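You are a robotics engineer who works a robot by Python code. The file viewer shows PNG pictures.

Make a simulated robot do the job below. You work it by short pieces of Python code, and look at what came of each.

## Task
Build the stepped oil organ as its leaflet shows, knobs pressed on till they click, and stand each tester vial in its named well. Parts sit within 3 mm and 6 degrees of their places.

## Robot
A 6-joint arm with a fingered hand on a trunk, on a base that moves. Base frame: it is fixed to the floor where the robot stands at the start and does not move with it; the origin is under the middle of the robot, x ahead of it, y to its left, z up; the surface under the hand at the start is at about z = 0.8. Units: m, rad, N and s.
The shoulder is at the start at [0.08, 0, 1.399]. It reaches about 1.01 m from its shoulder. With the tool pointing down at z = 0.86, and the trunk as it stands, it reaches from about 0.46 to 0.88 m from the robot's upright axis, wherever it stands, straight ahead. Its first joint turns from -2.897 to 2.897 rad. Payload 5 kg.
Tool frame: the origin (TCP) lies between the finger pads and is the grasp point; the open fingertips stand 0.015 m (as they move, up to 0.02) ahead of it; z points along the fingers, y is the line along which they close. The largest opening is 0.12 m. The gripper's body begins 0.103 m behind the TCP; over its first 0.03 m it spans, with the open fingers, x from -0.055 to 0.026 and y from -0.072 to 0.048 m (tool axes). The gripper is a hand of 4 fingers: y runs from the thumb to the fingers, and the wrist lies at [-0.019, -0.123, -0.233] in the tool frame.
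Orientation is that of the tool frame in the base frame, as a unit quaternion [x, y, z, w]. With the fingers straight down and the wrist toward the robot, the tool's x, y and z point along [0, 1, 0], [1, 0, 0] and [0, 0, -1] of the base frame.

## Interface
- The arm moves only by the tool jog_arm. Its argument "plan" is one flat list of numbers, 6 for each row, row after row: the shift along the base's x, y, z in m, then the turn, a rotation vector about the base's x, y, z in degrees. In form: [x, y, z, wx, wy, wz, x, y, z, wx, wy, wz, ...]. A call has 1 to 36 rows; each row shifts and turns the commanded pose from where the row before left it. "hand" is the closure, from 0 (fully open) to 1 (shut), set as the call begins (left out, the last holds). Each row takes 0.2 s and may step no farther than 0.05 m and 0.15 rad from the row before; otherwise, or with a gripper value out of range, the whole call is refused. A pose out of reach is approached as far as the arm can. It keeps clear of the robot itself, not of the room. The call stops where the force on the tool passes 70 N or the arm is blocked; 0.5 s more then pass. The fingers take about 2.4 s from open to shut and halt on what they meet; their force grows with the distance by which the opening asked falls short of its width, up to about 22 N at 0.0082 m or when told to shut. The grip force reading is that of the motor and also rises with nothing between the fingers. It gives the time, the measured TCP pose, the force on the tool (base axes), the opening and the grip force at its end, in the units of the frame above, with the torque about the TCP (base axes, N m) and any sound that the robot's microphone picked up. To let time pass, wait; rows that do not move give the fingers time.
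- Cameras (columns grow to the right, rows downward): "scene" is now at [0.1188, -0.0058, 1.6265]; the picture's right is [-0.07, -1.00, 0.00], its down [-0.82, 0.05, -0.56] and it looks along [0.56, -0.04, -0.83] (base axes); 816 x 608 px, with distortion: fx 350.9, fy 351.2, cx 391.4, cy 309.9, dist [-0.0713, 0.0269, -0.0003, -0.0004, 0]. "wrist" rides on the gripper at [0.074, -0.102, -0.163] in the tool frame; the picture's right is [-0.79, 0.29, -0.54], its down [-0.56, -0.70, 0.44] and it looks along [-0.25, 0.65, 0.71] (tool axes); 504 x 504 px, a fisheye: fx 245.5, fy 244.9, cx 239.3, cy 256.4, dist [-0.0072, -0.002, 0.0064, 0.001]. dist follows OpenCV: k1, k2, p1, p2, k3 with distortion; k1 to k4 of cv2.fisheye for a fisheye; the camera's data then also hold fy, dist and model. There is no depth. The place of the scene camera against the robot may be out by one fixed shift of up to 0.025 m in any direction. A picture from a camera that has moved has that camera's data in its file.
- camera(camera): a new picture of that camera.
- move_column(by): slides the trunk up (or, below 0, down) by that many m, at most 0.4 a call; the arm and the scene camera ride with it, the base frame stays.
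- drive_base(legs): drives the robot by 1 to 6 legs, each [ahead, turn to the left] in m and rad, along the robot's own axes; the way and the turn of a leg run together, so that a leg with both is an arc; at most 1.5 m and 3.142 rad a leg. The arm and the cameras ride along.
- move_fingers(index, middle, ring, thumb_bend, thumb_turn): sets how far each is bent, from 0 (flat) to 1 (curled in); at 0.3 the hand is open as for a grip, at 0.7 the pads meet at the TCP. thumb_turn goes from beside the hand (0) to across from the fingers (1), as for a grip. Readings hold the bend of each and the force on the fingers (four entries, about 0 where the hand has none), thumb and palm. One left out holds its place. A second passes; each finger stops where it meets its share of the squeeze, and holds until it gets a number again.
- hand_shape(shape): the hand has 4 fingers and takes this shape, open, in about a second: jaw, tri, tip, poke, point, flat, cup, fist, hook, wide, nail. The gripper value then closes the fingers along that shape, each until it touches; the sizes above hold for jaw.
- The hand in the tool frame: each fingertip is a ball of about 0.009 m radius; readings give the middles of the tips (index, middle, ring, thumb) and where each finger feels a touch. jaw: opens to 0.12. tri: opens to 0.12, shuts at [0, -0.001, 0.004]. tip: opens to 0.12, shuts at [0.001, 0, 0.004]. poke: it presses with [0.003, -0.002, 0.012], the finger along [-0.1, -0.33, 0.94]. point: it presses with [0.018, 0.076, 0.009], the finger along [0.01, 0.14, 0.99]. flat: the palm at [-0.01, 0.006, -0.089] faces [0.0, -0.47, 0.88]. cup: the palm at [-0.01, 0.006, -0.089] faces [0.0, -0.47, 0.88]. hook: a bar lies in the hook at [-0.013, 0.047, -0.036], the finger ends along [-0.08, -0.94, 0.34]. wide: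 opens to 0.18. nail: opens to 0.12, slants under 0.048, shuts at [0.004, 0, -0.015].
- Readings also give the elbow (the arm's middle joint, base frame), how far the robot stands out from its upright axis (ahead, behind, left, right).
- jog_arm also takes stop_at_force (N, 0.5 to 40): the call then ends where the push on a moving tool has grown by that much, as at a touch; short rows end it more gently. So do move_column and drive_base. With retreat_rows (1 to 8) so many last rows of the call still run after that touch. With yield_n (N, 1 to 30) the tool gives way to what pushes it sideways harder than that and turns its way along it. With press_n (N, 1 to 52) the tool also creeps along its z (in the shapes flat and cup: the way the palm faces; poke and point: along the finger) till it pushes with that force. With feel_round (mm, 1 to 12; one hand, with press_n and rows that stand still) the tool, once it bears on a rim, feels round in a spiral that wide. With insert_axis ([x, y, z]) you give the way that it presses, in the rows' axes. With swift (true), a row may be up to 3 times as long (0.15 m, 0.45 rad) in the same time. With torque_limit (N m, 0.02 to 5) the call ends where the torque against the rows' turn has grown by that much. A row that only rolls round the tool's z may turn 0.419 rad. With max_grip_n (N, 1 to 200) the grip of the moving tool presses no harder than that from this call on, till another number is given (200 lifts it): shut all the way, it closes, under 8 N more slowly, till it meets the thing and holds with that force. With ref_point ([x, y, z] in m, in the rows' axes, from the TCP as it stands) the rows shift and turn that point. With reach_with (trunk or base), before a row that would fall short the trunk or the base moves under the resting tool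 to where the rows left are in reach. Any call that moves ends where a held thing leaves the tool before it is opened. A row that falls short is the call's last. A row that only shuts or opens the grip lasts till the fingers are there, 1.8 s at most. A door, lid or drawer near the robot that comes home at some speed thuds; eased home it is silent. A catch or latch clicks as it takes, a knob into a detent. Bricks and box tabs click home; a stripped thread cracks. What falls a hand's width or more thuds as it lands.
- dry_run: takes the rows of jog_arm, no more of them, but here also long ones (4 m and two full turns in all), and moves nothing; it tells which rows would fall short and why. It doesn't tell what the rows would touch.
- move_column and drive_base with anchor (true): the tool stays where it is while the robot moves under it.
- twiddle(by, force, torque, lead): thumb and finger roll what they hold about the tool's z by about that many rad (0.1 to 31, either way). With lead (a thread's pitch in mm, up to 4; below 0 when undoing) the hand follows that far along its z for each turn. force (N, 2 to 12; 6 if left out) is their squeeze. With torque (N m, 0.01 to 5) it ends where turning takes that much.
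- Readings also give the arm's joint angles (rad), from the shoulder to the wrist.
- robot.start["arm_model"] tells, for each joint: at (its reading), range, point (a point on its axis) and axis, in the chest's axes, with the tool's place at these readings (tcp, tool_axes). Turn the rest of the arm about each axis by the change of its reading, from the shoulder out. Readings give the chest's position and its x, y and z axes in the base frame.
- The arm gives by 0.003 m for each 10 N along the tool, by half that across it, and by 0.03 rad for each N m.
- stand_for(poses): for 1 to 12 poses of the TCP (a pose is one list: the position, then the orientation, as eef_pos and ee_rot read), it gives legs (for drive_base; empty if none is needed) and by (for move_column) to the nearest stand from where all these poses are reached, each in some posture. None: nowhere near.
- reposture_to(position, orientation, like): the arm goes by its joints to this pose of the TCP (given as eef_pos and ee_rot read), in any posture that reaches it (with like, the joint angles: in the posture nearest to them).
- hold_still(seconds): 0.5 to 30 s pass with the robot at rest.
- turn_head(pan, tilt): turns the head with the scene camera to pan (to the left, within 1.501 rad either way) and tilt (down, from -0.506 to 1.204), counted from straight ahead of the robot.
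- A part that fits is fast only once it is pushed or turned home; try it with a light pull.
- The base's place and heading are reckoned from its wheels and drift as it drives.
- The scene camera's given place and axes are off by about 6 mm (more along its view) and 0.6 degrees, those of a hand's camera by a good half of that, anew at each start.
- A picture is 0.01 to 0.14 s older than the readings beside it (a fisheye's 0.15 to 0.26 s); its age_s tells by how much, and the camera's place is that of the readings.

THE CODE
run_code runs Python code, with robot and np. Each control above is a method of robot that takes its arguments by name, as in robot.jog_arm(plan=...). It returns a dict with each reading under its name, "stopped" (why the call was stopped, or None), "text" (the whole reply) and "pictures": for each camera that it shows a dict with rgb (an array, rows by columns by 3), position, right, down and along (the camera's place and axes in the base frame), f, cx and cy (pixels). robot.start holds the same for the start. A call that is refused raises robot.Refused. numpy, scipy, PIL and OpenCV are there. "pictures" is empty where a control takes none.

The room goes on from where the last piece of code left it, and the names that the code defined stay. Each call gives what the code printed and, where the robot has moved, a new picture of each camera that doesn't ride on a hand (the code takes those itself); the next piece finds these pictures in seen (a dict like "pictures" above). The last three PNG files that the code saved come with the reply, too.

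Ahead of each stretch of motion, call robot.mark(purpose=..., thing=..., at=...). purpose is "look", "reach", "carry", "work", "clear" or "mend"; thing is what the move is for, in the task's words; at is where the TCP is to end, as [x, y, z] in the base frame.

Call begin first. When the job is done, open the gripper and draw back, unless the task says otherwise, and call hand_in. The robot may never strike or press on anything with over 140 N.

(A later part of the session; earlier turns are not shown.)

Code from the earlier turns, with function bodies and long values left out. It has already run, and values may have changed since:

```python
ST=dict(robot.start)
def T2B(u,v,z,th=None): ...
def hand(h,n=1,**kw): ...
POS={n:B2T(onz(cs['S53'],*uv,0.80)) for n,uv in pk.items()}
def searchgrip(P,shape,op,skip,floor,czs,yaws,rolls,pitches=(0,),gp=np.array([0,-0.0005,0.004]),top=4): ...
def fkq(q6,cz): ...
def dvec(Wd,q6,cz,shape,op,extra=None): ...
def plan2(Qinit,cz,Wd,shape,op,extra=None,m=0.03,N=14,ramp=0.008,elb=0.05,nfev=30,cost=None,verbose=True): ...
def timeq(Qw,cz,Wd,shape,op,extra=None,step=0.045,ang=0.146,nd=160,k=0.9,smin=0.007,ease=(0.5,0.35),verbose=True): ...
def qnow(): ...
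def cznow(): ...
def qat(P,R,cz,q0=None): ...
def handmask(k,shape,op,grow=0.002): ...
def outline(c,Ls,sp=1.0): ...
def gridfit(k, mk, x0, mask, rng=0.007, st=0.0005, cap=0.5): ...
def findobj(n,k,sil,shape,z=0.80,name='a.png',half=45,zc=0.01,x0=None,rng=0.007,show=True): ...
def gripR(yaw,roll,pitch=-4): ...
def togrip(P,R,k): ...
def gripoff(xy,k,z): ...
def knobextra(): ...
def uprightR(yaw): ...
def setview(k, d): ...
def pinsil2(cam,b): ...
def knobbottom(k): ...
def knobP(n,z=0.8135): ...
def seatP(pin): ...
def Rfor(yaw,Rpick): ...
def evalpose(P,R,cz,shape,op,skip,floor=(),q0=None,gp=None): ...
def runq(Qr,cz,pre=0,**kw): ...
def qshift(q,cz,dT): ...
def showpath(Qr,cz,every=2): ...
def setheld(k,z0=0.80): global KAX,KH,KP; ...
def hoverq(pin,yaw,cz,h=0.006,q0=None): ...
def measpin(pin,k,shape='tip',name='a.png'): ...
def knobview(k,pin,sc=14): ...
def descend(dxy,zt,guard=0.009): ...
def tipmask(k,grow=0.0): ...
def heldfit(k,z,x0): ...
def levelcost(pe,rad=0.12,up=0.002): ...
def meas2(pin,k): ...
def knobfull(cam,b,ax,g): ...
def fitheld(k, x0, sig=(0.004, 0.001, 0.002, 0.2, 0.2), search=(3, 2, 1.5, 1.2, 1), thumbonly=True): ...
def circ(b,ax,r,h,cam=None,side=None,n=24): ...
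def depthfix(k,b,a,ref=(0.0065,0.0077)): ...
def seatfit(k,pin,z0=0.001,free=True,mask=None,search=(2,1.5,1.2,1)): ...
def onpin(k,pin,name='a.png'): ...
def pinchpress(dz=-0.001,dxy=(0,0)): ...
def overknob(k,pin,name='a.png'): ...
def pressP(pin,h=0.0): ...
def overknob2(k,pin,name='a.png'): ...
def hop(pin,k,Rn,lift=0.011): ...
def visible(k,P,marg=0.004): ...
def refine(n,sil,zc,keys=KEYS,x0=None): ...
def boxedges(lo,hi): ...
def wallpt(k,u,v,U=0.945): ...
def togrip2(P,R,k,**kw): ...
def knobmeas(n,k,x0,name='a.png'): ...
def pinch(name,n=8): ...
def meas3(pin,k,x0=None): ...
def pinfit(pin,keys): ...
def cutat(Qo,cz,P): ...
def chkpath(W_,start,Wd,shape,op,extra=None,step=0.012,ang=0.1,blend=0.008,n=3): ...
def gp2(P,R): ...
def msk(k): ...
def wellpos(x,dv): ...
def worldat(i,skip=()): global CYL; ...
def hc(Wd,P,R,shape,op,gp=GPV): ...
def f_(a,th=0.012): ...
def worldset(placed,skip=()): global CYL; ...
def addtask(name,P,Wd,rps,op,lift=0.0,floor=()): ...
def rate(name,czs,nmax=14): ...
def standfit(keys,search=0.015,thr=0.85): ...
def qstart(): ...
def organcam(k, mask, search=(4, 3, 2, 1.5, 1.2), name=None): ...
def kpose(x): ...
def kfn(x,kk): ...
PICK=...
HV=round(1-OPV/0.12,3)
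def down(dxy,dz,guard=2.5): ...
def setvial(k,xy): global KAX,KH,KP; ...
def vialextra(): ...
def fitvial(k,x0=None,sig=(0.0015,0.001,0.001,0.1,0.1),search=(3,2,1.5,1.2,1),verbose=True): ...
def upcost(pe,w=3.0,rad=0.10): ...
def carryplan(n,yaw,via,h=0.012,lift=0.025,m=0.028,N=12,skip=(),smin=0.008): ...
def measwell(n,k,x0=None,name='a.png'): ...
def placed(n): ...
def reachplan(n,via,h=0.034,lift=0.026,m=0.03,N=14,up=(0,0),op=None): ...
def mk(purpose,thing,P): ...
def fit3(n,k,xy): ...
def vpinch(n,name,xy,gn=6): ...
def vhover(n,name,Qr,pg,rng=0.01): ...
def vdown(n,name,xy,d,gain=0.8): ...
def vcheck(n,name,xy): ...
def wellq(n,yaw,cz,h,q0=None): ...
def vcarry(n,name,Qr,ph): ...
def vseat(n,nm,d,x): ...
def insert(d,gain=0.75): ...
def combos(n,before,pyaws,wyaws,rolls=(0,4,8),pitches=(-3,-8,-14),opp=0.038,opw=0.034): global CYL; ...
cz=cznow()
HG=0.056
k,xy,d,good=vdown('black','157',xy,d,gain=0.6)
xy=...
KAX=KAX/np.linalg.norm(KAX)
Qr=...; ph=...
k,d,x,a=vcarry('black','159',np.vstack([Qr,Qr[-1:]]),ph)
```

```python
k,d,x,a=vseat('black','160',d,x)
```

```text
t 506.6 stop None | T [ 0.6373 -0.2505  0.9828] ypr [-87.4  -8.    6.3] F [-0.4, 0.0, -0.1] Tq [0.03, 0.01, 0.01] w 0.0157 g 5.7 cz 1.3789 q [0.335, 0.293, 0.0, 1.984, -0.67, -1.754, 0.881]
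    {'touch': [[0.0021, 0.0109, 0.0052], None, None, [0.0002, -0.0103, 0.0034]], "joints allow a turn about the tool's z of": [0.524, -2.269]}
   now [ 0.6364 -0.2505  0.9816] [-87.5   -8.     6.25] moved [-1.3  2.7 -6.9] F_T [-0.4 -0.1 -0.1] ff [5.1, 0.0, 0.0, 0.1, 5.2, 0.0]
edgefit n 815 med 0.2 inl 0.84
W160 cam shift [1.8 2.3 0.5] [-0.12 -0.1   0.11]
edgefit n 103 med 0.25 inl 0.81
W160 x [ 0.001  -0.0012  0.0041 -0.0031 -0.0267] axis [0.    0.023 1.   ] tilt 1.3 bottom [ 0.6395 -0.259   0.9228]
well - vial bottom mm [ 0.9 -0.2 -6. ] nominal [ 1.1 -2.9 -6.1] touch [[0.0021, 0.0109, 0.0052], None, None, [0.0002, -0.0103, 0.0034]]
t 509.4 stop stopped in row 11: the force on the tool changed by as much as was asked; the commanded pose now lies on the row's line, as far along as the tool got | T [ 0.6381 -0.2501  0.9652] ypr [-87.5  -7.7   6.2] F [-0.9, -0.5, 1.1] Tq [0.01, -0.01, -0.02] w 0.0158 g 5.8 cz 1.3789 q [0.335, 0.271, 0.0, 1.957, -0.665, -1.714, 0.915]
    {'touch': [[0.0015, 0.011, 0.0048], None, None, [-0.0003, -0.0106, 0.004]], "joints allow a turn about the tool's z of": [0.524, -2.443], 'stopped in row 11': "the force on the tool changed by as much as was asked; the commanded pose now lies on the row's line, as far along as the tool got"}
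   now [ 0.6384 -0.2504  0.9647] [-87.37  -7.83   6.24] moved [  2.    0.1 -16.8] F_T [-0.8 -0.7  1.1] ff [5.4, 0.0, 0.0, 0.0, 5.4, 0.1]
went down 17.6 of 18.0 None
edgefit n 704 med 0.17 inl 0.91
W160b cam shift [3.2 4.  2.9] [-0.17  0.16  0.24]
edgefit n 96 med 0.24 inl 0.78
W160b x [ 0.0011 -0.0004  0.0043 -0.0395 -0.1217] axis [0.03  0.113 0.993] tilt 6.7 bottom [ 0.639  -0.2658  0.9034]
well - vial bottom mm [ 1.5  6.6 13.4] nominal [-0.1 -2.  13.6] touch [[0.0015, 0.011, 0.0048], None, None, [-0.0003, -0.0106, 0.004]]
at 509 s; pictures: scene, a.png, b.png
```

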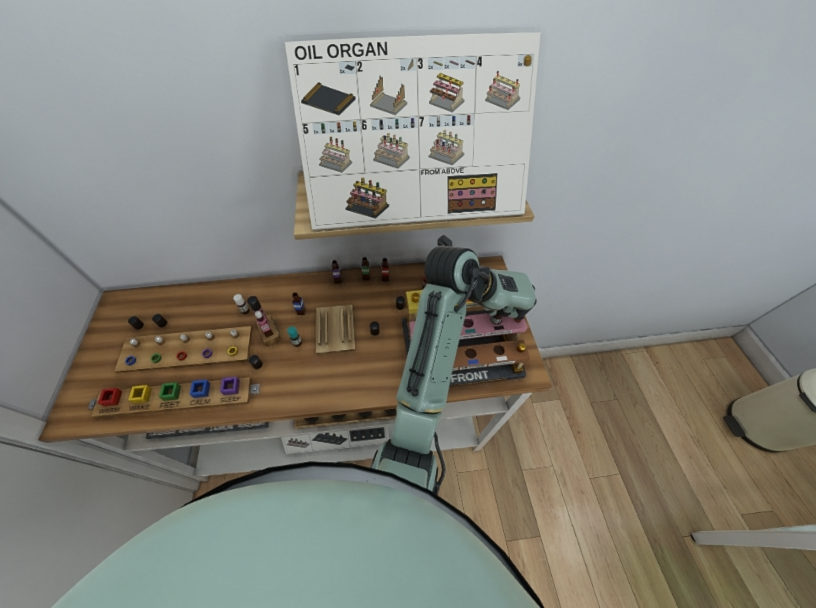

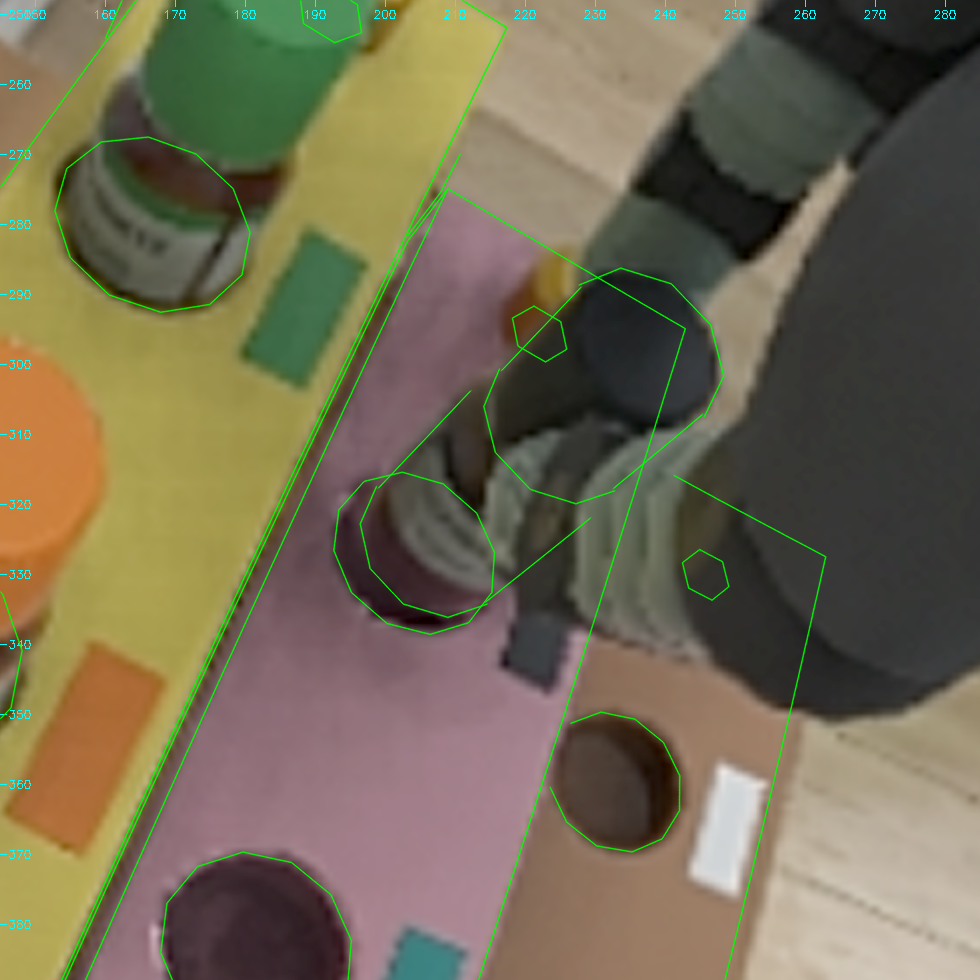

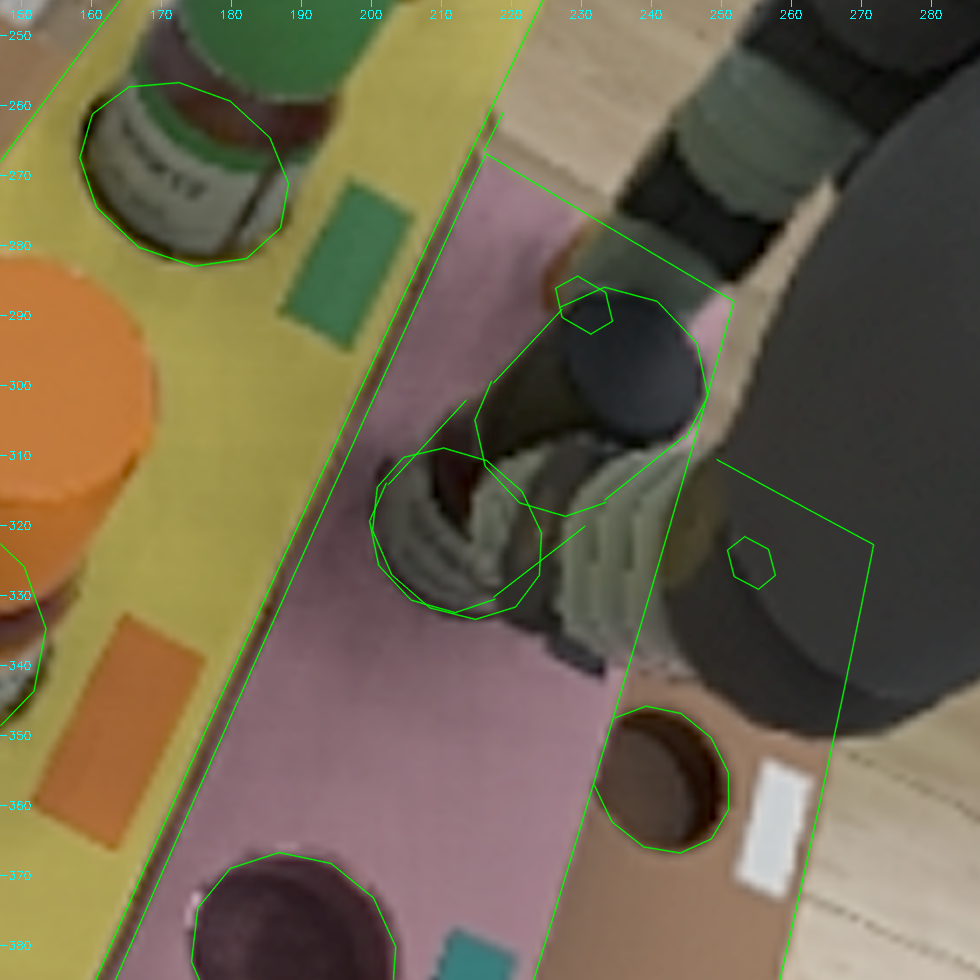

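```python
def vrelease(n,h=None):
    robot.mark(purpose='clear',thing=n+' tester vial',at=[float(v) for v in np.array(ST['eef_pos'])+[-0.01,0,0.036]])
    hand(HV if h is None else h,1);placed(n)
vrelease('black')
Qr,pg=reachplan('teal',[((0.61,-0.15,1.01),(-75,6,-8)),((0.61,0.03,0.99),(-55,6,-8)),((0.67,0.19,0.93),(-40,6,-8))],lift=0.036,up=(-0.011,0.0))
```

```text
t 511.1 stop None | T [ 0.6382 -0.2502  0.9649] ypr [-87.5  -7.7   6.2] F [-0.1, -0.2, 0.4] Tq [-0.02, 0.01, -0.04] w 0.04 g 0.0 cz 1.3789 q [0.335, 0.271, 0.0, 1.955, -0.665, -1.712, 0.915]
    {'mean force': [0.16, -0.32, 0.32], "joints allow a turn about the tool's z of": [0.524, -2.443]}
   now [ 0.6384 -0.2505  0.9645] [-87.37  -7.84   6.24] ff [0.0, 0.0, 0.1, 0.0, 0.0, 0.0] tips [[0.0003, 0.028, 0.0052], [-0.0112, -0.0042, -0.0554], [-0.033, -0.0087, -0.0644], [0.0003, -0.0289, 0.0031]] bend [0.56, 0.93, 0.95, 0.57, 1.0]
opt 0.7s 0.251
rows 22 len 0.55 black 6@0%(0) shY 15@0%(0) teal 18@100%(27) pinR2 25@0%(0) wshelf 27@0%(51) chR3 28@0%(0) q6 -1.84 q4 1.87
   [ 0.642 -0.256  0.965] [-88.  -8.   6.] black 6(0) shY 15(0) [ 0.34  0.27  1.96 -0.66 -1.72  0.91]
   [ 0.64  -0.258  0.976] [-88.  -8.   6.] black 8(0) shY 22(27) [ 0.34  0.29  1.98 -0.66 -1.75  0.88]
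   [ 0.634 -0.257  0.994] [-88.  -8.   6.] black 17(27) shY 37(27) [ 0.35  0.3   2.02 -0.67 -1.79  0.84]
   [ 0.633 -0.224  1.009] [-84.  -9.   7.] black 29(0) green 41(1) [ 0.28  0.27  2.11 -0.69 -1.81  0.82]
   [ 0.633 -0.162  1.013] [-77. -10.   7.] orange 38(1) yellow 50(27) [ 0.16  0.2   2.22 -0.7  -1.83  0.8 ]
   [ 0.634 -0.098  1.008] [-70. -10.   7.] yellow 31(1) shY 47(0) [ 0.02  0.14  2.28 -0.71 -1.84  0.8 ]
   [ 0.638 -0.047  0.999] [-64.  -9.   7.] pinL3 31(0) shY 36(0) [-0.09  0.11  2.3  -0.71 -1.83  0.81]
   [0.646 0.003 0.986] [-58.  -9.   6.] shY 36(0) pinL3 41(1) [-0.2   0.09  2.27 -0.71 -1.82  0.83]
   [0.663 0.077 0.96 ] [-50.  -9.   6.] wshelf 76(35) shY 85(22) [-0.36  0.09  2.18 -0.7  -1.77  0.89]
   [0.683 0.154 0.928] [-43.  -8.   6.] teal 70(27) rack 82(27) [-0.5   0.12  2.04 -0.7  -1.69  0.97]
   [0.697 0.213 0.902] [-38.  -8.   6.] teal 23(27) pk2 57(29) [-0.59  0.16  1.91 -0.69 -1.62  1.04]
   [0.7   0.229 0.894] [-37.  -8.   6.] teal 18(27) pk2 44(27) [-0.61  0.17  1.87 -0.69 -1.6   1.07]
grip (np.float64(0.0350252260704725), 'rack 35(0) stand 36(27) bBlue 39(3)', array([-0.6095,  0.1494,  0.    ,  1.7966, -0.6882, -1.5291,  1.1264]))
at 511 s; pictures: scene
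```

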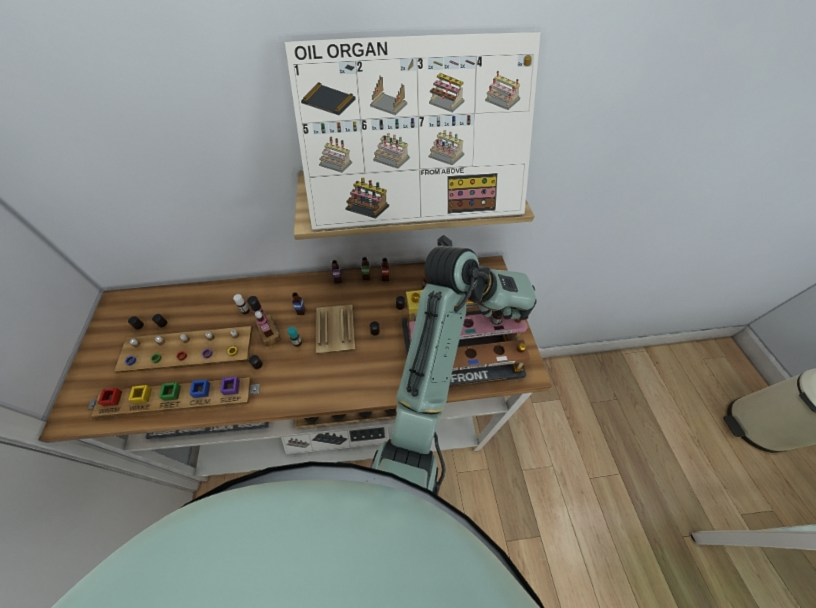

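```python
k,xy,d=vhover('teal','161',Qr,pg)
```

```text
t 516.2 stop None | T [0.6949 0.2347 0.8924] ypr [-36.5  -8.1   5.5] F [0.2, 0.2, 0.6] Tq [0.04, -0.04, -0.01] w 0.04 g 0.1 cz 1.3789 q [-0.609, 0.175, 0.0, 1.859, -0.689, -1.597, 1.061]
    {"joints allow a turn about the tool's z of": [0.698, -2.793]}
teal [0.7039 0.2282] grid [0.703 0.229] score 0.36 vis 0.83 was [0.701 0.23 ] tool [0.7013 0.2281 0.894 ]
offset table mm [  2.1  -0.8 -33.6] tool [-2.6 -2.7 33.5] eef z 0.8924
[0.7034 0.229  0.8015]
at 516 s; pictures: scene, a.png, b.png
```

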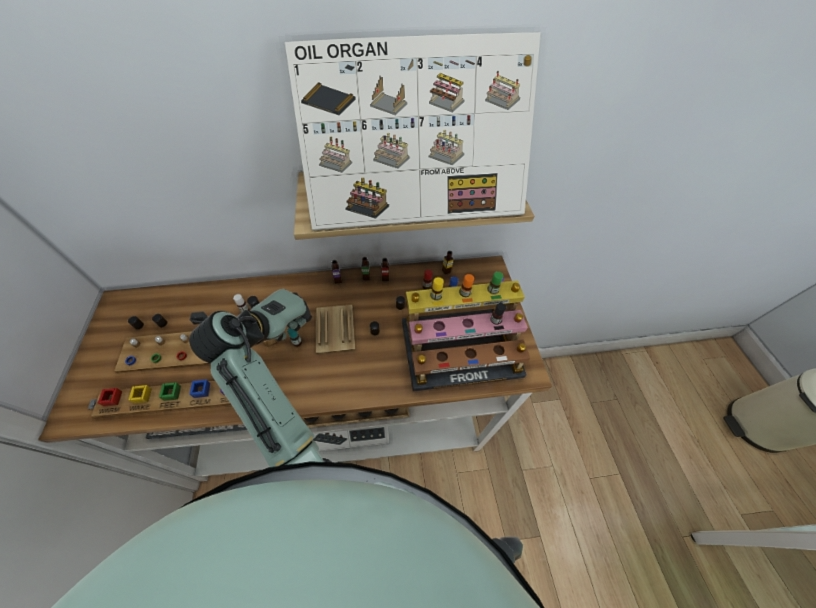

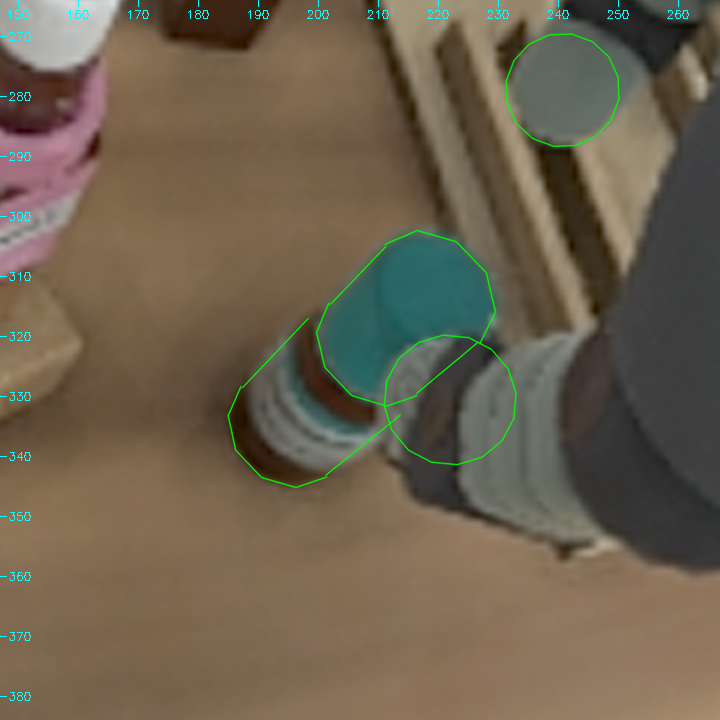

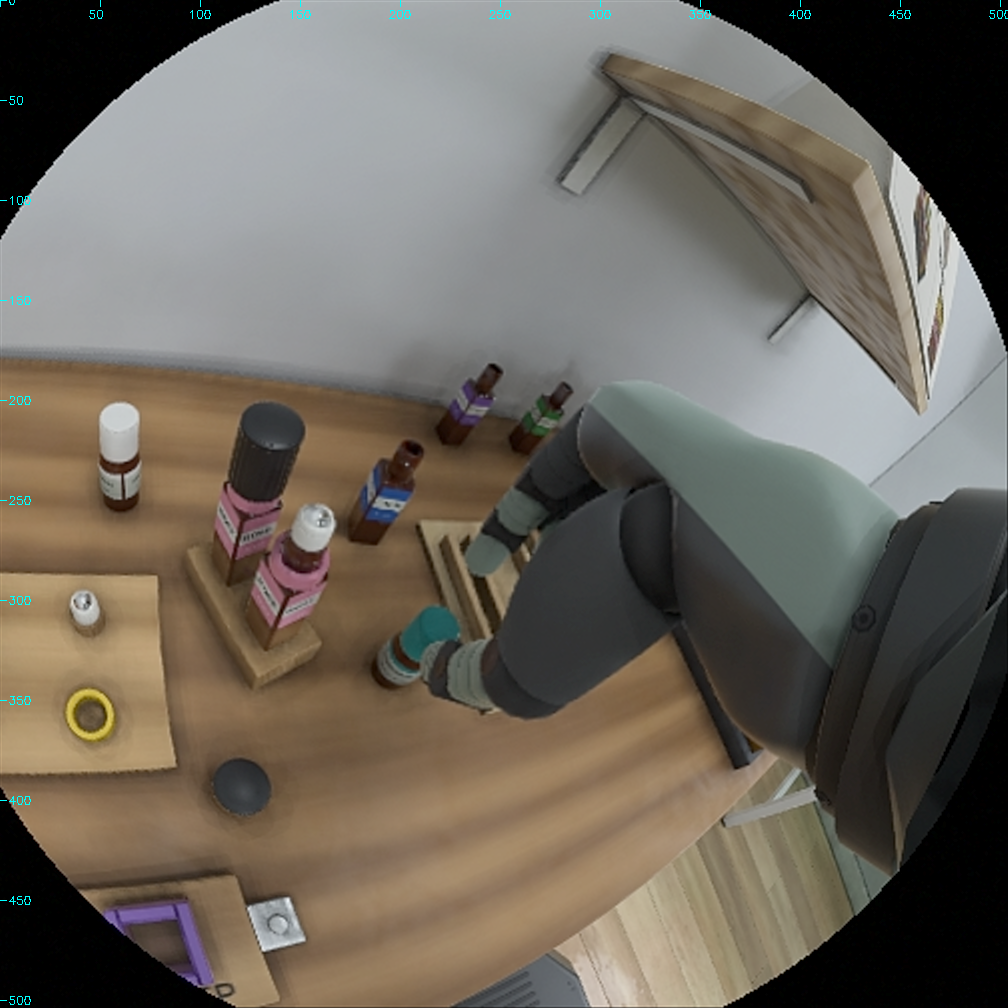

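```python
d[2]+=0.0015
k,xy,d,good=vdown('teal','162',xy,d,gain=0.6)
if good:
    k,xy=vpinch('teal','163',xy);KAX=KAX/np.linalg.norm(KAX)
    BIAS=np.array([0.004,0.0035,0.0])
    Qr,ph=carryplan('teal',-84,[((0.67,0.15,0.95),-45),((0.62,0.0,1.0),-58),((0.60,-0.1,1.02),-70),((0.615,-0.17,1.01),-80)],N=14,h=0.011)
```

```text
t 517.6 stop None | T [0.6952 0.2344 0.8607] ypr [-36.5  -8.2   5.5] F [0.5, -0.8, 0.4] Tq [-0.02, 0.0, 0.0] w 0.04 g 0.2 cz 1.3789 q [-0.607, 0.155, 0.0, 1.789, -0.689, -1.527, 1.117]
    {"joints allow a turn about the tool's z of": [0.873, -2.967]}
   now [0.6936 0.2339 0.8615] [-36.45  -8.16   5.43] moved [  0.8   0.4 -32.3] F_T [ 0.6 -0.7  0.4] ff [0.0, 0.0, 0.0, 0.1, 0.0, 0.1]
teal [0.7025 0.2297] grid [0.7029 0.2302] score 0.35 vis 0.75 was [0.7039 0.2282] tool [0.7021 0.2286 0.8617]
offset table mm [-0.2  0.4 -1.4] tool [ 0.  -0.5  1.3] eef z 0.8607
[0.7024 0.2298 0.8001]
horizontal, tool axes [ 0.2 -0.4 -0. ]
t 519.7 stop None | T [0.6952 0.2344 0.8606] ypr [-36.5  -8.1   5.5] F [0.5, -0.7, -0.9] Tq [-0.04, 0.02, 0.01] w 0.017 g 5.8 cz 1.3789 q [-0.607, 0.155, 0.0, 1.789, -0.689, -1.527, 1.117]
    {'mean force': [-0.2, 0.11, 0.08], 'touch': [[0.0005, 0.0103, 0.0037], None, None, [0.0005, -0.0096, 0.0052]], "joints allow a turn about the tool's z of": [0.873, -2.967]}
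   now [0.6937 0.234  0.8614] [-36.46  -8.13   5.44] ff [5.6, 0.0, 0.0, 0.0, 5.5, 0.1] tips [[0.0013, 0.0176, 0.0053], [-0.0111, -0.004, -0.0654], [-0.0329, -0.0067, -0.0731], [0.0002, -0.0174, 0.0035]] bend [0.64, 0.98, 1.0, 0.65, 1.0]
[[0.0005, 0.0103, 0.0037], None, None, [0.0005, -0.0096, 0.0052]]
teal [0.7032 0.2285] grid [0.703  0.2292] score 0.32 vis 0.53 was [0.7025 0.2297] tool [0.7022 0.2286 0.8617]
KP [0.0001 0.0003 0.0044] KAX [ 0.095  0.141 -0.985] KH 0.0574 touch mid [0.0005 0.0004 0.0044]
opt 2.3s 0.232
rows 21 len 0.50 table -4@0%(62) shP 8@100%(62) shY 11@100%(62) rack 27@14%(62) pinL2 27@74%(62) orange 29@100%(62) q6 -1.94 q4 1.79
   [0.703 0.229 0.861] [-37.  -8.   5.] tilt nan table -4(62) stand 33(62) [-0.61  0.16  1.79 -0.69 -1.53  1.11]
   [0.704 0.23  0.873] [-37.  -8.   5.] tilt nan table 8(62) stand 32(62) [-0.61  0.17  1.81 -0.69 -1.55  1.09]
   [0.699 0.218 0.901] [-38.  -8.   6.] tilt nan rack 29(62) table 36(62) [-0.59  0.17  1.9  -0.69 -1.62  1.04]
   [0.686 0.179 0.933] [-41.  -8.   6.] tilt nan rack 38(62) table 68(62) [-0.54  0.15  2.02 -0.69 -1.7   0.97]
   [0.667 0.112 0.969] [-46.  -8.   5.] tilt nan wshelf 66(35) rack 73(62) [-0.43  0.13  2.17 -0.7  -1.8   0.87]
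   [0.649 0.042 0.999] [-53.  -8.   5.] tilt nan wshelf 68(8) shY 82(1) [-0.29  0.13  2.28 -0.71 -1.88  0.79]
   [ 0.634 -0.028  1.022] [-62.  -8.   6.] tilt nan shY 31(62) pinL2 36(62) [-0.13  0.16  2.34 -0.73 -1.93  0.73]
   [ 0.628 -0.077  1.028] [-68.  -8.   6.] tilt 0 pinL2 28(62) shY 30(62) [-0.03  0.18  2.33 -0.74 -1.94  0.73]
   [ 0.625 -0.127  1.018] [-76.  -8.   5.] tilt nan shY 30(62) shP 36(62) [ 0.08  0.21  2.26 -0.74 -1.92  0.77]
   [ 0.633 -0.169  1.001] [-82.  -8.   5.] tilt nan shP 19(62) shY 21(62) [ 0.16  0.23  2.15 -0.74 -1.87  0.83]
   [ 0.642 -0.185  0.991] [-83.  -8.   5.] tilt nan shP 9(62) shY 12(62) [ 0.19  0.25  2.09 -0.73 -1.84  0.87]
at 520 s; pictures: scene, a.png, b.png
```

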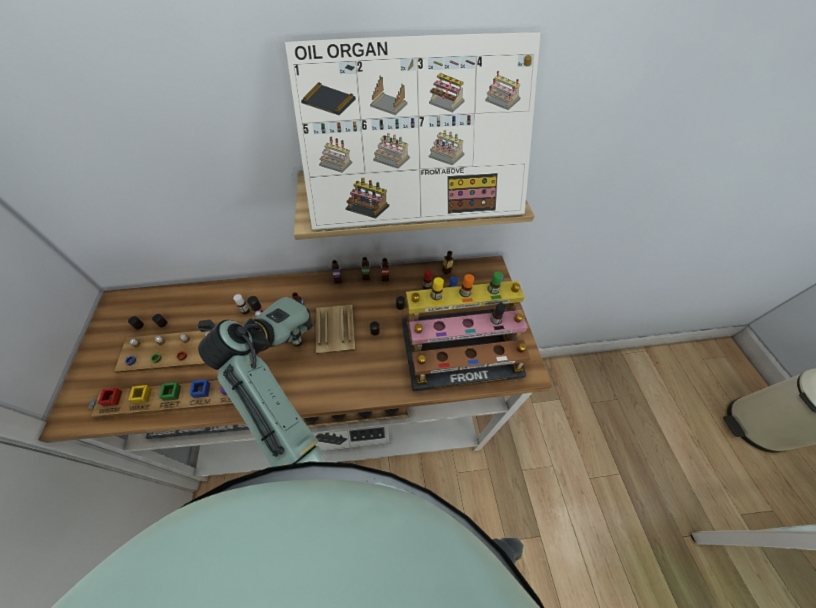

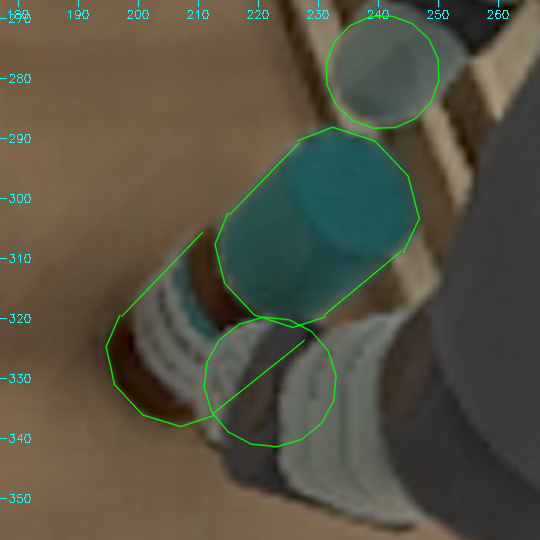

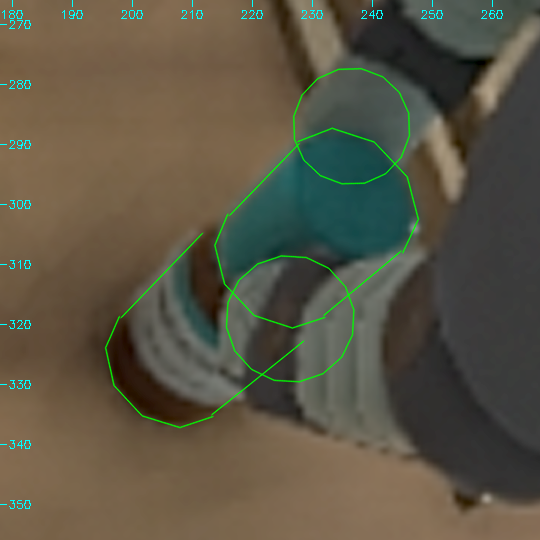

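```python
k,d,x,a=vcarry('teal','164',np.vstack([Qr,Qr[-1:]]),ph)
```

```text
t 524.5 stop None | T [ 0.6385 -0.1812  0.9907] ypr [-83.2  -8.6   5.7] F [0.1, -0.7, -0.1] Tq [0.0, 0.0, -0.04] w 0.0171 g 6.1 cz 1.3789 q [0.19, 0.246, 0.0, 2.082, -0.73, -1.827, 0.881]
    {'mean force': [-0.41, -0.14, -0.48], 'touch': [[0.0008, 0.0115, 0.0036], None, None, [0.0011, -0.0106, 0.0054]], "joints allow a turn about the tool's z of": [0.349, -2.269]}
edgefit n 824 med 0.2 inl 0.85
W164 cam shift [ 2.7 -0.2  2.2] [ 0.07 -0.06  0.07]
edgefit n 100 med 0.21 inl 0.82
W164 x [ 0.0001  0.0005  0.0048  0.0101 -0.0077] axis [-0.014  0.014  1.   ] tilt 1.2 bottom [ 0.64   -0.1907  0.927 ]
well - vial bottom mm [-0.  -0.6 -9.9] nominal [  0.6  -1.2 -10.3] touch [[0.0008, 0.0115, 0.0036], None, None, [0.0011, -0.0106, 0.0054]]
at 525 s; pictures: scene, a.png
```

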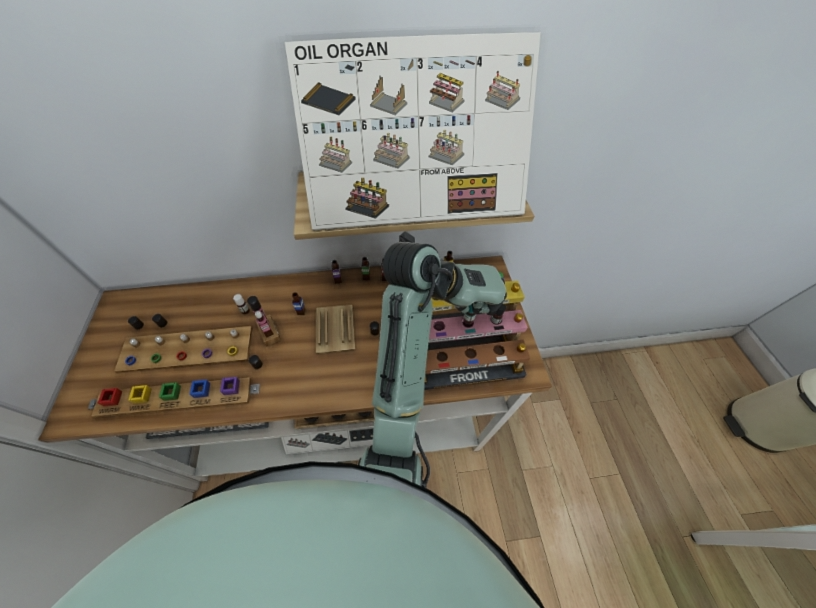

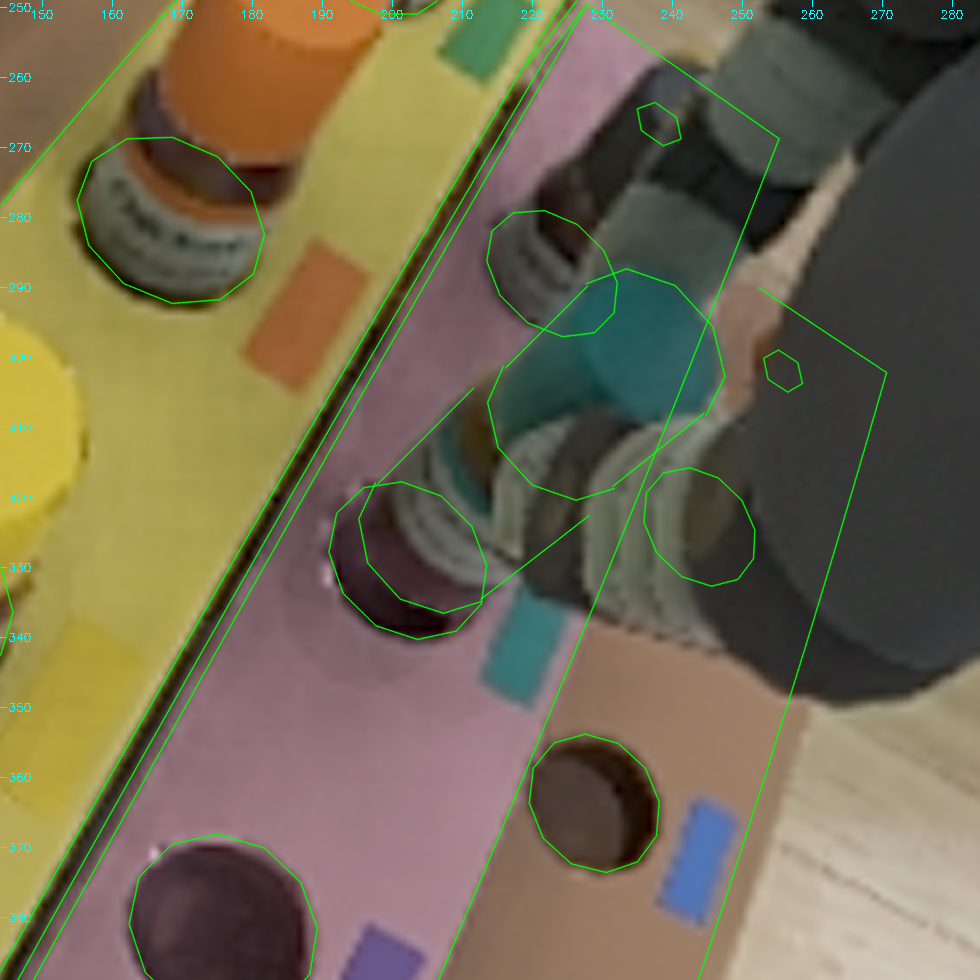

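```python
d[0]+=0.0006
k,d,x,a=vseat('teal','165',d,x)
```

```text
t 525.4 stop None | T [ 0.638  -0.1821  0.9848] ypr [-83.2  -8.6   5.8] F [0.1, 0.2, -0.9] Tq [-0.01, 0.01, 0.0] w 0.0171 g 5.9 cz 1.3789 q [0.194, 0.237, 0.0, 2.077, -0.726, -1.813, 0.888]
    {'touch': [[0.0009, 0.0117, 0.004], None, None, [0.0003, -0.0104, 0.005]], "joints allow a turn about the tool's z of": [0.349, -2.269]}
   now [ 0.6363 -0.1829  0.986 ] [-83.29  -8.5    5.62] moved [-0.5 -0.2 -4.7] F_T [ 0.1  0.2 -0.9] ff [5.5, 0.0, 0.0, 0.1, 5.4, 0.0]
edgefit n 830 med 0.2 inl 0.85
W165 cam shift [ 1.8 -0.2  2.4] [ 0.16 -0.03  0.11]
edgefit n 98 med 0.21 inl 0.88
W165 x [ 0.0005  0.0006  0.0047 -0.0024 -0.0033] axis [-0.002  0.012  1.   ] tilt 0.7 bottom [ 0.6401 -0.191   0.9224]
well - vial bottom mm [-0.1 -0.3 -5.3] nominal [ 0.2 -0.8 -5.5] touch [[0.0009, 0.0117, 0.004], None, None, [0.0003, -0.0104, 0.005]]
t 528.4 stop stopped in row 12: the force on the tool changed by as much as was asked; the commanded pose now lies on the row's line, as far along as the tool got | T [ 0.6381 -0.182   0.9663] ypr [-83.2  -8.6   5.8] F [-1.2, -0.1, 0.4] Tq [0.01, 0.06, -0.01] w 0.0169 g 5.5 cz 1.3789 q [0.194, 0.209, 0.0, 2.051, -0.717, -1.773, 0.927]
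    {'touch': [[0.001, 0.0103, 0.0032], None, None, [0.0008, -0.0087, 0.004]], "joints allow a turn about the tool's z of": [0.349, -2.269], 'stopped in row 12': "the force on the tool changed by as much as was asked; the commanded pose now lies on the row's line, as far along as the tool got"}
   now [ 0.636 -0.183  0.967] [-83.32  -8.48   5.62] moved [ -0.2  -0.1 -19. ] F_T [-1.2 -0.3  0.4] ff [5.6, 0.0, 0.0, 0.0, 5.6, 0.1]
went down 18.5 of 17.3 None
edgefit n 867 med 0.2 inl 0.83
W165b cam shift [2.1 0.9 2.9] [0.09 0.14 0.07]
edgefit n 82 med 0.14 inl 0.84
W165b x [ 0.0003  0.0007  0.0047  0.0032 -0.0352] axis [-0.013  0.041  0.999] tilt 2.5 bottom [ 0.6405 -0.1937  0.9026]
well - vial bottom mm [-0.6  2.4 14.5] nominal [ 0.  -0.  14.3] touch [[0.001, 0.0103, 0.0032], None, None, [0.0008, -0.0087, 0.004]]
at 528 s; pictures: scene, a.png, b.png
```

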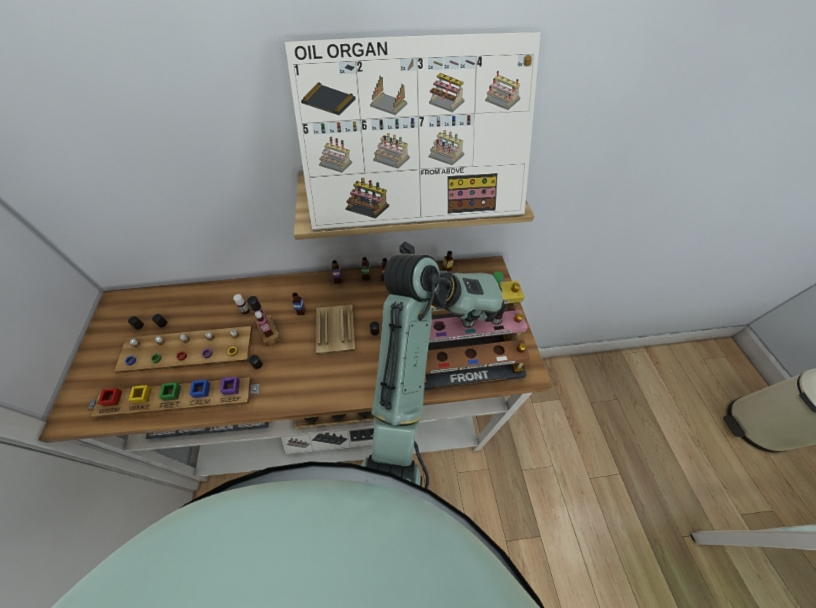

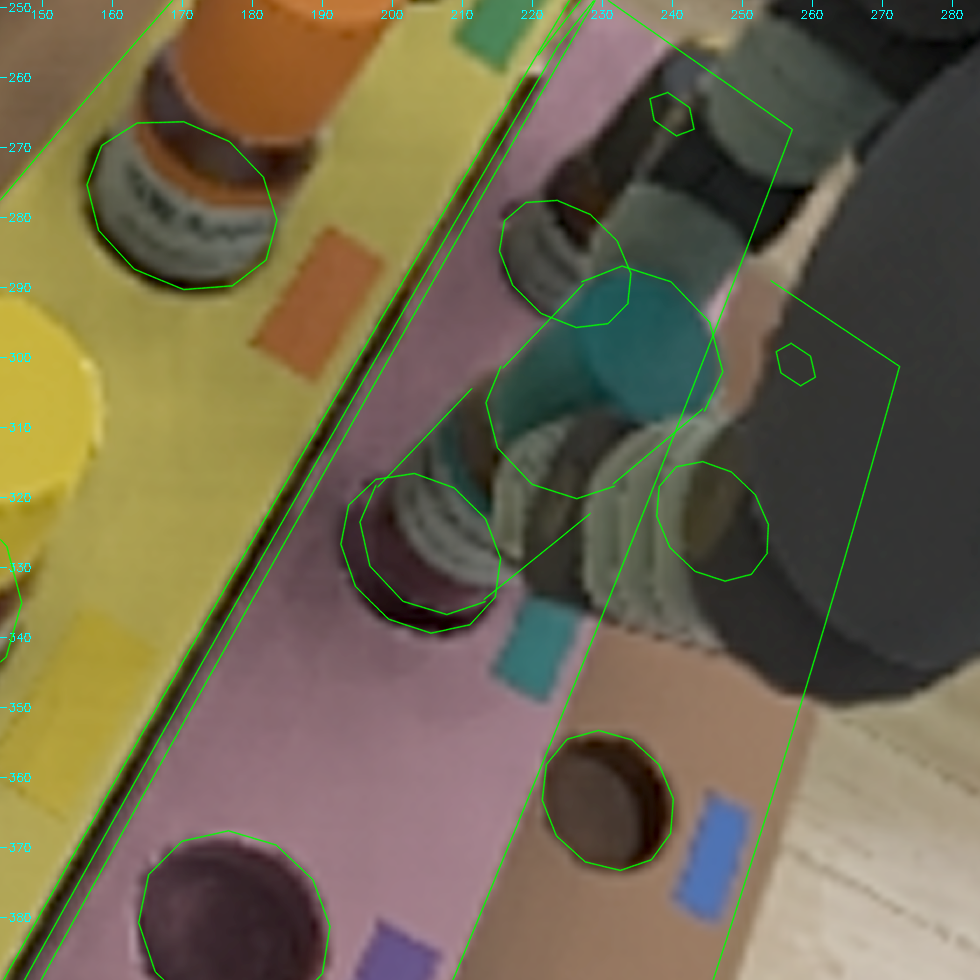

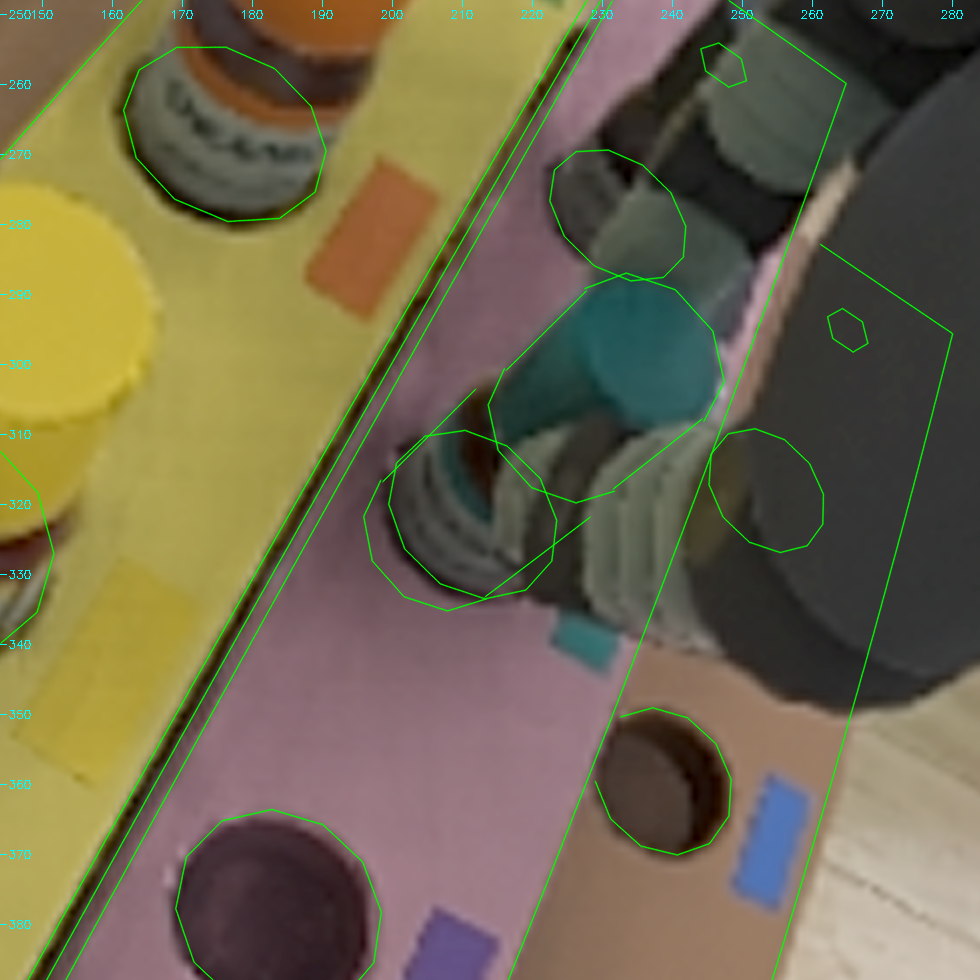

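```python
OPV=0.035;HV=round(1-OPV/0.12,3)
vrelease('teal')
Qr,pg=reachplan('purple',[((0.60,-0.25,1.02),(-65,6,-8)),((0.62,-0.38,1.0),(-25,6,-8)),((0.72,-0.42,0.94),(5,6,-8)),((0.79,-0.37,0.91),(15,6,-8))],lift=0.036,up=(-0.011,-0.001),N=18)
```

```text
t 530.1 stop None | T [ 0.6381 -0.182   0.9662] ypr [-83.2  -8.6   5.8] F [0.6, 0.4, -0.3] Tq [-0.02, 0.0, 0.02] w 0.0335 g 0.1 cz 1.3789 q [0.194, 0.209, 0.0, 2.049, -0.717, -1.773, 0.927]
    {'mean force': [-0.02, 0.08, 0.42], "joints allow a turn about the tool's z of": [0.349, -2.269]}
   now [ 0.6361 -0.183   0.9668] [-83.31  -8.49   5.62] ff [0.1, 0.0, 0.1, 0.0, 0.1, 0.1] tips [[-0.0003, 0.0268, 0.0048], [-0.0111, -0.0037, -0.0568], [-0.033, -0.0086, -0.0658], [0.0002, -0.0286, 0.0039]] bend [0.57, 0.94, 0.95, 0.59, 1.0]
opt 2.2s 0.209
rows 21 len 0.39 teal 4@0%(0) shY 15@0%(0) purple 17@100%(27) black 17@0%(2) chR3 29@100%(31) pinR3 30@52%(0) q6 -1.86 q4 0.71
   [ 0.642 -0.188  0.967] [-84.  -8.   6.] teal 5(0) shY 15(0) [ 0.19  0.21  2.05 -0.72 -1.78  0.92]
   [ 0.638 -0.188  0.978] [-84.  -8.   6.] teal 5(0) black 23(1) [ 0.2   0.22  2.08 -0.73 -1.81  0.9 ]
   [ 0.632 -0.188  0.994] [-84.  -8.   6.] teal 17(0) black 32(0) [ 0.2   0.24  2.12 -0.73 -1.85  0.87]
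   [ 0.634 -0.217  1.018] [-74.  -6.   5.] teal 33(27) black 37(0) [ 0.33  0.28  2.17 -0.55 -1.83  0.64]
   [ 0.639 -0.257  1.024] [-58.  -5.   4.] green 30(0) black 43(27) [ 0.51  0.32  2.14 -0.26 -1.76  0.35]
   [ 0.652 -0.291  1.021] [-42.  -4.   3.] pinR3 35(0) green 36(0) [ 0.64  0.38  2.03  0.01 -1.69  0.07]
   [ 0.669 -0.324  1.013] [-26.  -5.   2.] pinR3 30(0) wshelf 35(8) [ 0.74  0.46  1.87  0.25 -1.63 -0.22]
   [ 0.695 -0.353  0.995] [-10.  -5.   2.] shY 30(27) pinR3 30(27) [ 0.8   0.56  1.61  0.46 -1.58 -0.53]
   [ 0.736 -0.369  0.966] [ 4. -7.  3.] shY 34(27) pinR3 41(29) [ 0.81  0.69  1.26  0.61 -1.49 -0.81]
   [ 0.782 -0.361  0.927] [12. -8.  4.] shY 32(31) chR3 45(29) [ 0.77  0.82  0.9   0.7  -1.36 -1.03]
   [ 0.8   -0.337  0.899] [15. -8.  6.] purple 23(27) shY 24(32) [ 0.74  0.86  0.73  0.74 -1.29 -1.12]
grip (np.float64(0.027097515541433016), 'shY 27(33) chR3 28(32) chR2 29(31)', array([ 0.7324,  0.902 ,  0.    ,  0.5273,  0.7834, -1.1841, -1.2355]))
at 530 s; pictures: scene
```

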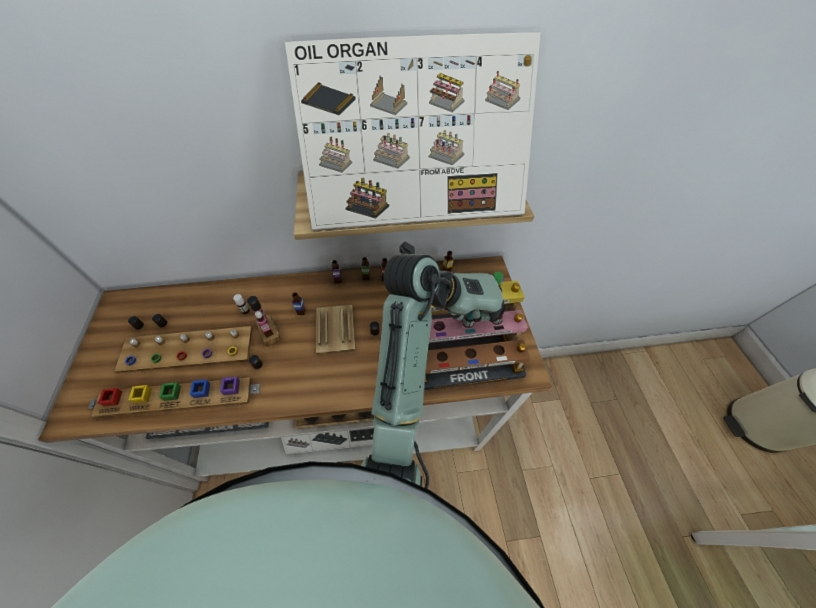

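```python
Pg=T2B(*POS['purple'][:2],0.80+HG)
for y in (0,5,10,15):
    for ro,pi in ((6,-8),(6,-5),(8,-5)):
        R=gripR(y,ro,pi);a=evalpose(Pg,R,cz,'tip',0.035,('purple',));b=evalpose(Pg+[0,0,0.034],R,cz,'tip',0.035,('purple',))
        print(y,ro,pi,a[1],'|',b[1],'q4 %.2f'%a[2][3])
```

```text
0 6 -8 green 9(51) chR3 17(32) chR2 18(31) | shY 16(32) chR3 18(31) chR2 30(30) q4 0.90
0 6 -5 green 7(51) chR3 20(31) chR2 20(31) | shY 19(31) chR3 20(31) chR2 32(29) q4 0.87
0 8 -5 green 11(51) chR3 21(31) chR2 21(31) | shY 20(31) chR3 21(31) chR2 32(29) q4 0.82
5 6 -8 green 18(51) chR3 21(32) chR2 21(31) | shY 18(32) chR3 21(31) chR2 32(30) q4 0.81
5 6 -5 green 15(51) chR3 23(31) chR2 23(31) | shY 21(31) chR3 23(31) chR2 34(29) q4 0.78
5 8 -5 green 20(51) chR3 24(31) chR2 24(31) | shY 22(31) chR3 24(31) chR2 34(29) q4 0.71
10 6 -8 chR3 24(32) shY 24(33) chR2 25(31) | shY 20(32) chR3 25(31) chR2 35(29) q4 0.69
10 6 -5 green 24(51) chR3 26(32) chR2 26(31) | shY 23(31) chR3 26(31) chR2 36(29) q4 0.66
10 8 -5 chR3 28(31) chR2 28(31) shY 28(32) | shY 24(31) chR3 28(31) chR2 36(29) q4 0.57
15 6 -8 shY 27(33) chR3 28(32) chR2 29(31) | shY 24(32) chR3 29(31) chR2 37(29) q4 0.53
15 6 -5 shY 29(32) chR3 30(32) chR2 30(31) | shY 26(32) chR3 30(31) chR2 38(29) q4 0.49
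Traceback (most recent call last):
  File "code322", line 5, in <module>
    print(y,ro,pi,a[1],'|',b[1],'q4 %.2f'%a[2][3])
                  ~^^^
TypeError: 'NoneType' object is not subscriptable
at 530 s; pictures: none, as the robot has not moved
```

```python
PICK['purple']=(11.5,6,-7)
Qr,pg=reachplan('purple',[((0.60,-0.25,1.02),(-65,6,-8)),((0.62,-0.38,1.0),(-25,6,-8)),((0.72,-0.42,0.94),(5,6,-8)),((0.79,-0.37,0.91),(11,6,-7))],lift=0.036,up=(-0.011,-0.001),N=18,m=0.033)
k,xy,d=vhover('purple','166',Qr,pg)
```

```text
opt 4.4s 0.234
rows 21 len 0.41 teal 4@0%(0) shY 15@0%(0) black 17@0%(2) purple 18@100%(27) chR3 26@100%(31) pinR3 32@67%(27) q6 -1.86 q4 0.79
   [ 0.642 -0.188  0.967] [-84.  -8.   6.] teal 5(0) shY 15(0) [ 0.19  0.21  2.05 -0.72 -1.78  0.92]
   [ 0.638 -0.188  0.978] [-84.  -8.   6.] teal 5(0) black 23(1) [ 0.2   0.22  2.08 -0.73 -1.81  0.9 ]
   [ 0.633 -0.188  0.994] [-84.  -8.   6.] teal 16(0) black 31(0) [ 0.2   0.24  2.11 -0.73 -1.85  0.87]
   [ 0.633 -0.21   1.021] [-75.  -7.   7.] teal 35(27) green 42(1) [ 0.31  0.26  2.2  -0.55 -1.81  0.67]
   [ 0.635 -0.246  1.03 ] [-59.  -7.   7.] green 33(0) black 49(0) [ 0.5   0.27  2.2  -0.25 -1.72  0.39]
   [ 0.645 -0.282  1.027] [-43.  -8.   6.] green 35(0) black 41(27) [ 0.66  0.32  2.11  0.05 -1.64  0.11]
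   [ 0.663 -0.318  1.017] [-27.  -8.   5.] pinR3 34(0) black 44(27) [ 0.77  0.41  1.92  0.32 -1.59 -0.19]
   [ 0.693 -0.354  1.001] [-11.  -9.   5.] pinR3 32(27) shY 33(27) [ 0.84  0.54  1.63  0.54 -1.54 -0.5 ]
   [ 0.737 -0.374  0.97 ] [  2. -10.   5.] shY 38(27) pinR3 45(29) [ 0.84  0.69  1.26  0.67 -1.45 -0.79]
   [ 0.785 -0.366  0.925] [ 9. -9.  4.] shY 35(31) chR3 48(30) [ 0.77  0.8   0.91  0.7  -1.32 -1.  ]
   [ 0.8   -0.337  0.898] [12. -7.  6.] purple 23(27) shY 23(32) [ 0.73  0.83  0.8   0.71 -1.28 -1.04]
grip (np.float64(0.02578549196850096), 'chR3 26(32) shY 26(33) chR2 27(31)', array([ 0.7237,  0.8498,  0.    ,  0.6404,  0.7358, -1.186 , -1.1277]))
t 534.8 stop None | T [ 0.799  -0.3241  0.8928] ypr [12.8 -6.5  5.8] F [0.0, 0.5, -0.6] Tq [-0.05, 0.01, 0.0] w 0.0334 g 0.0 cz 1.3789 q [0.719, 0.829, 0.0, 0.78, 0.7, -1.278, -1.042]
    {"joints allow a turn about the tool's z of": [2.269, -0.175]}
purple [ 0.8056 -0.3277] grid [ 0.8065 -0.3277] score 0.26 vis 0.83 was [ 0.8015 -0.3312] tool [ 0.8031 -0.3303  0.8946]
offset table mm [  2.9   1.8 -34.2] tool [-2.3 -0.6 34.3] eef z 0.8928
[ 0.8044 -0.3276  0.802 ]
at 535 s; pictures: scene, a.png, b.png
```

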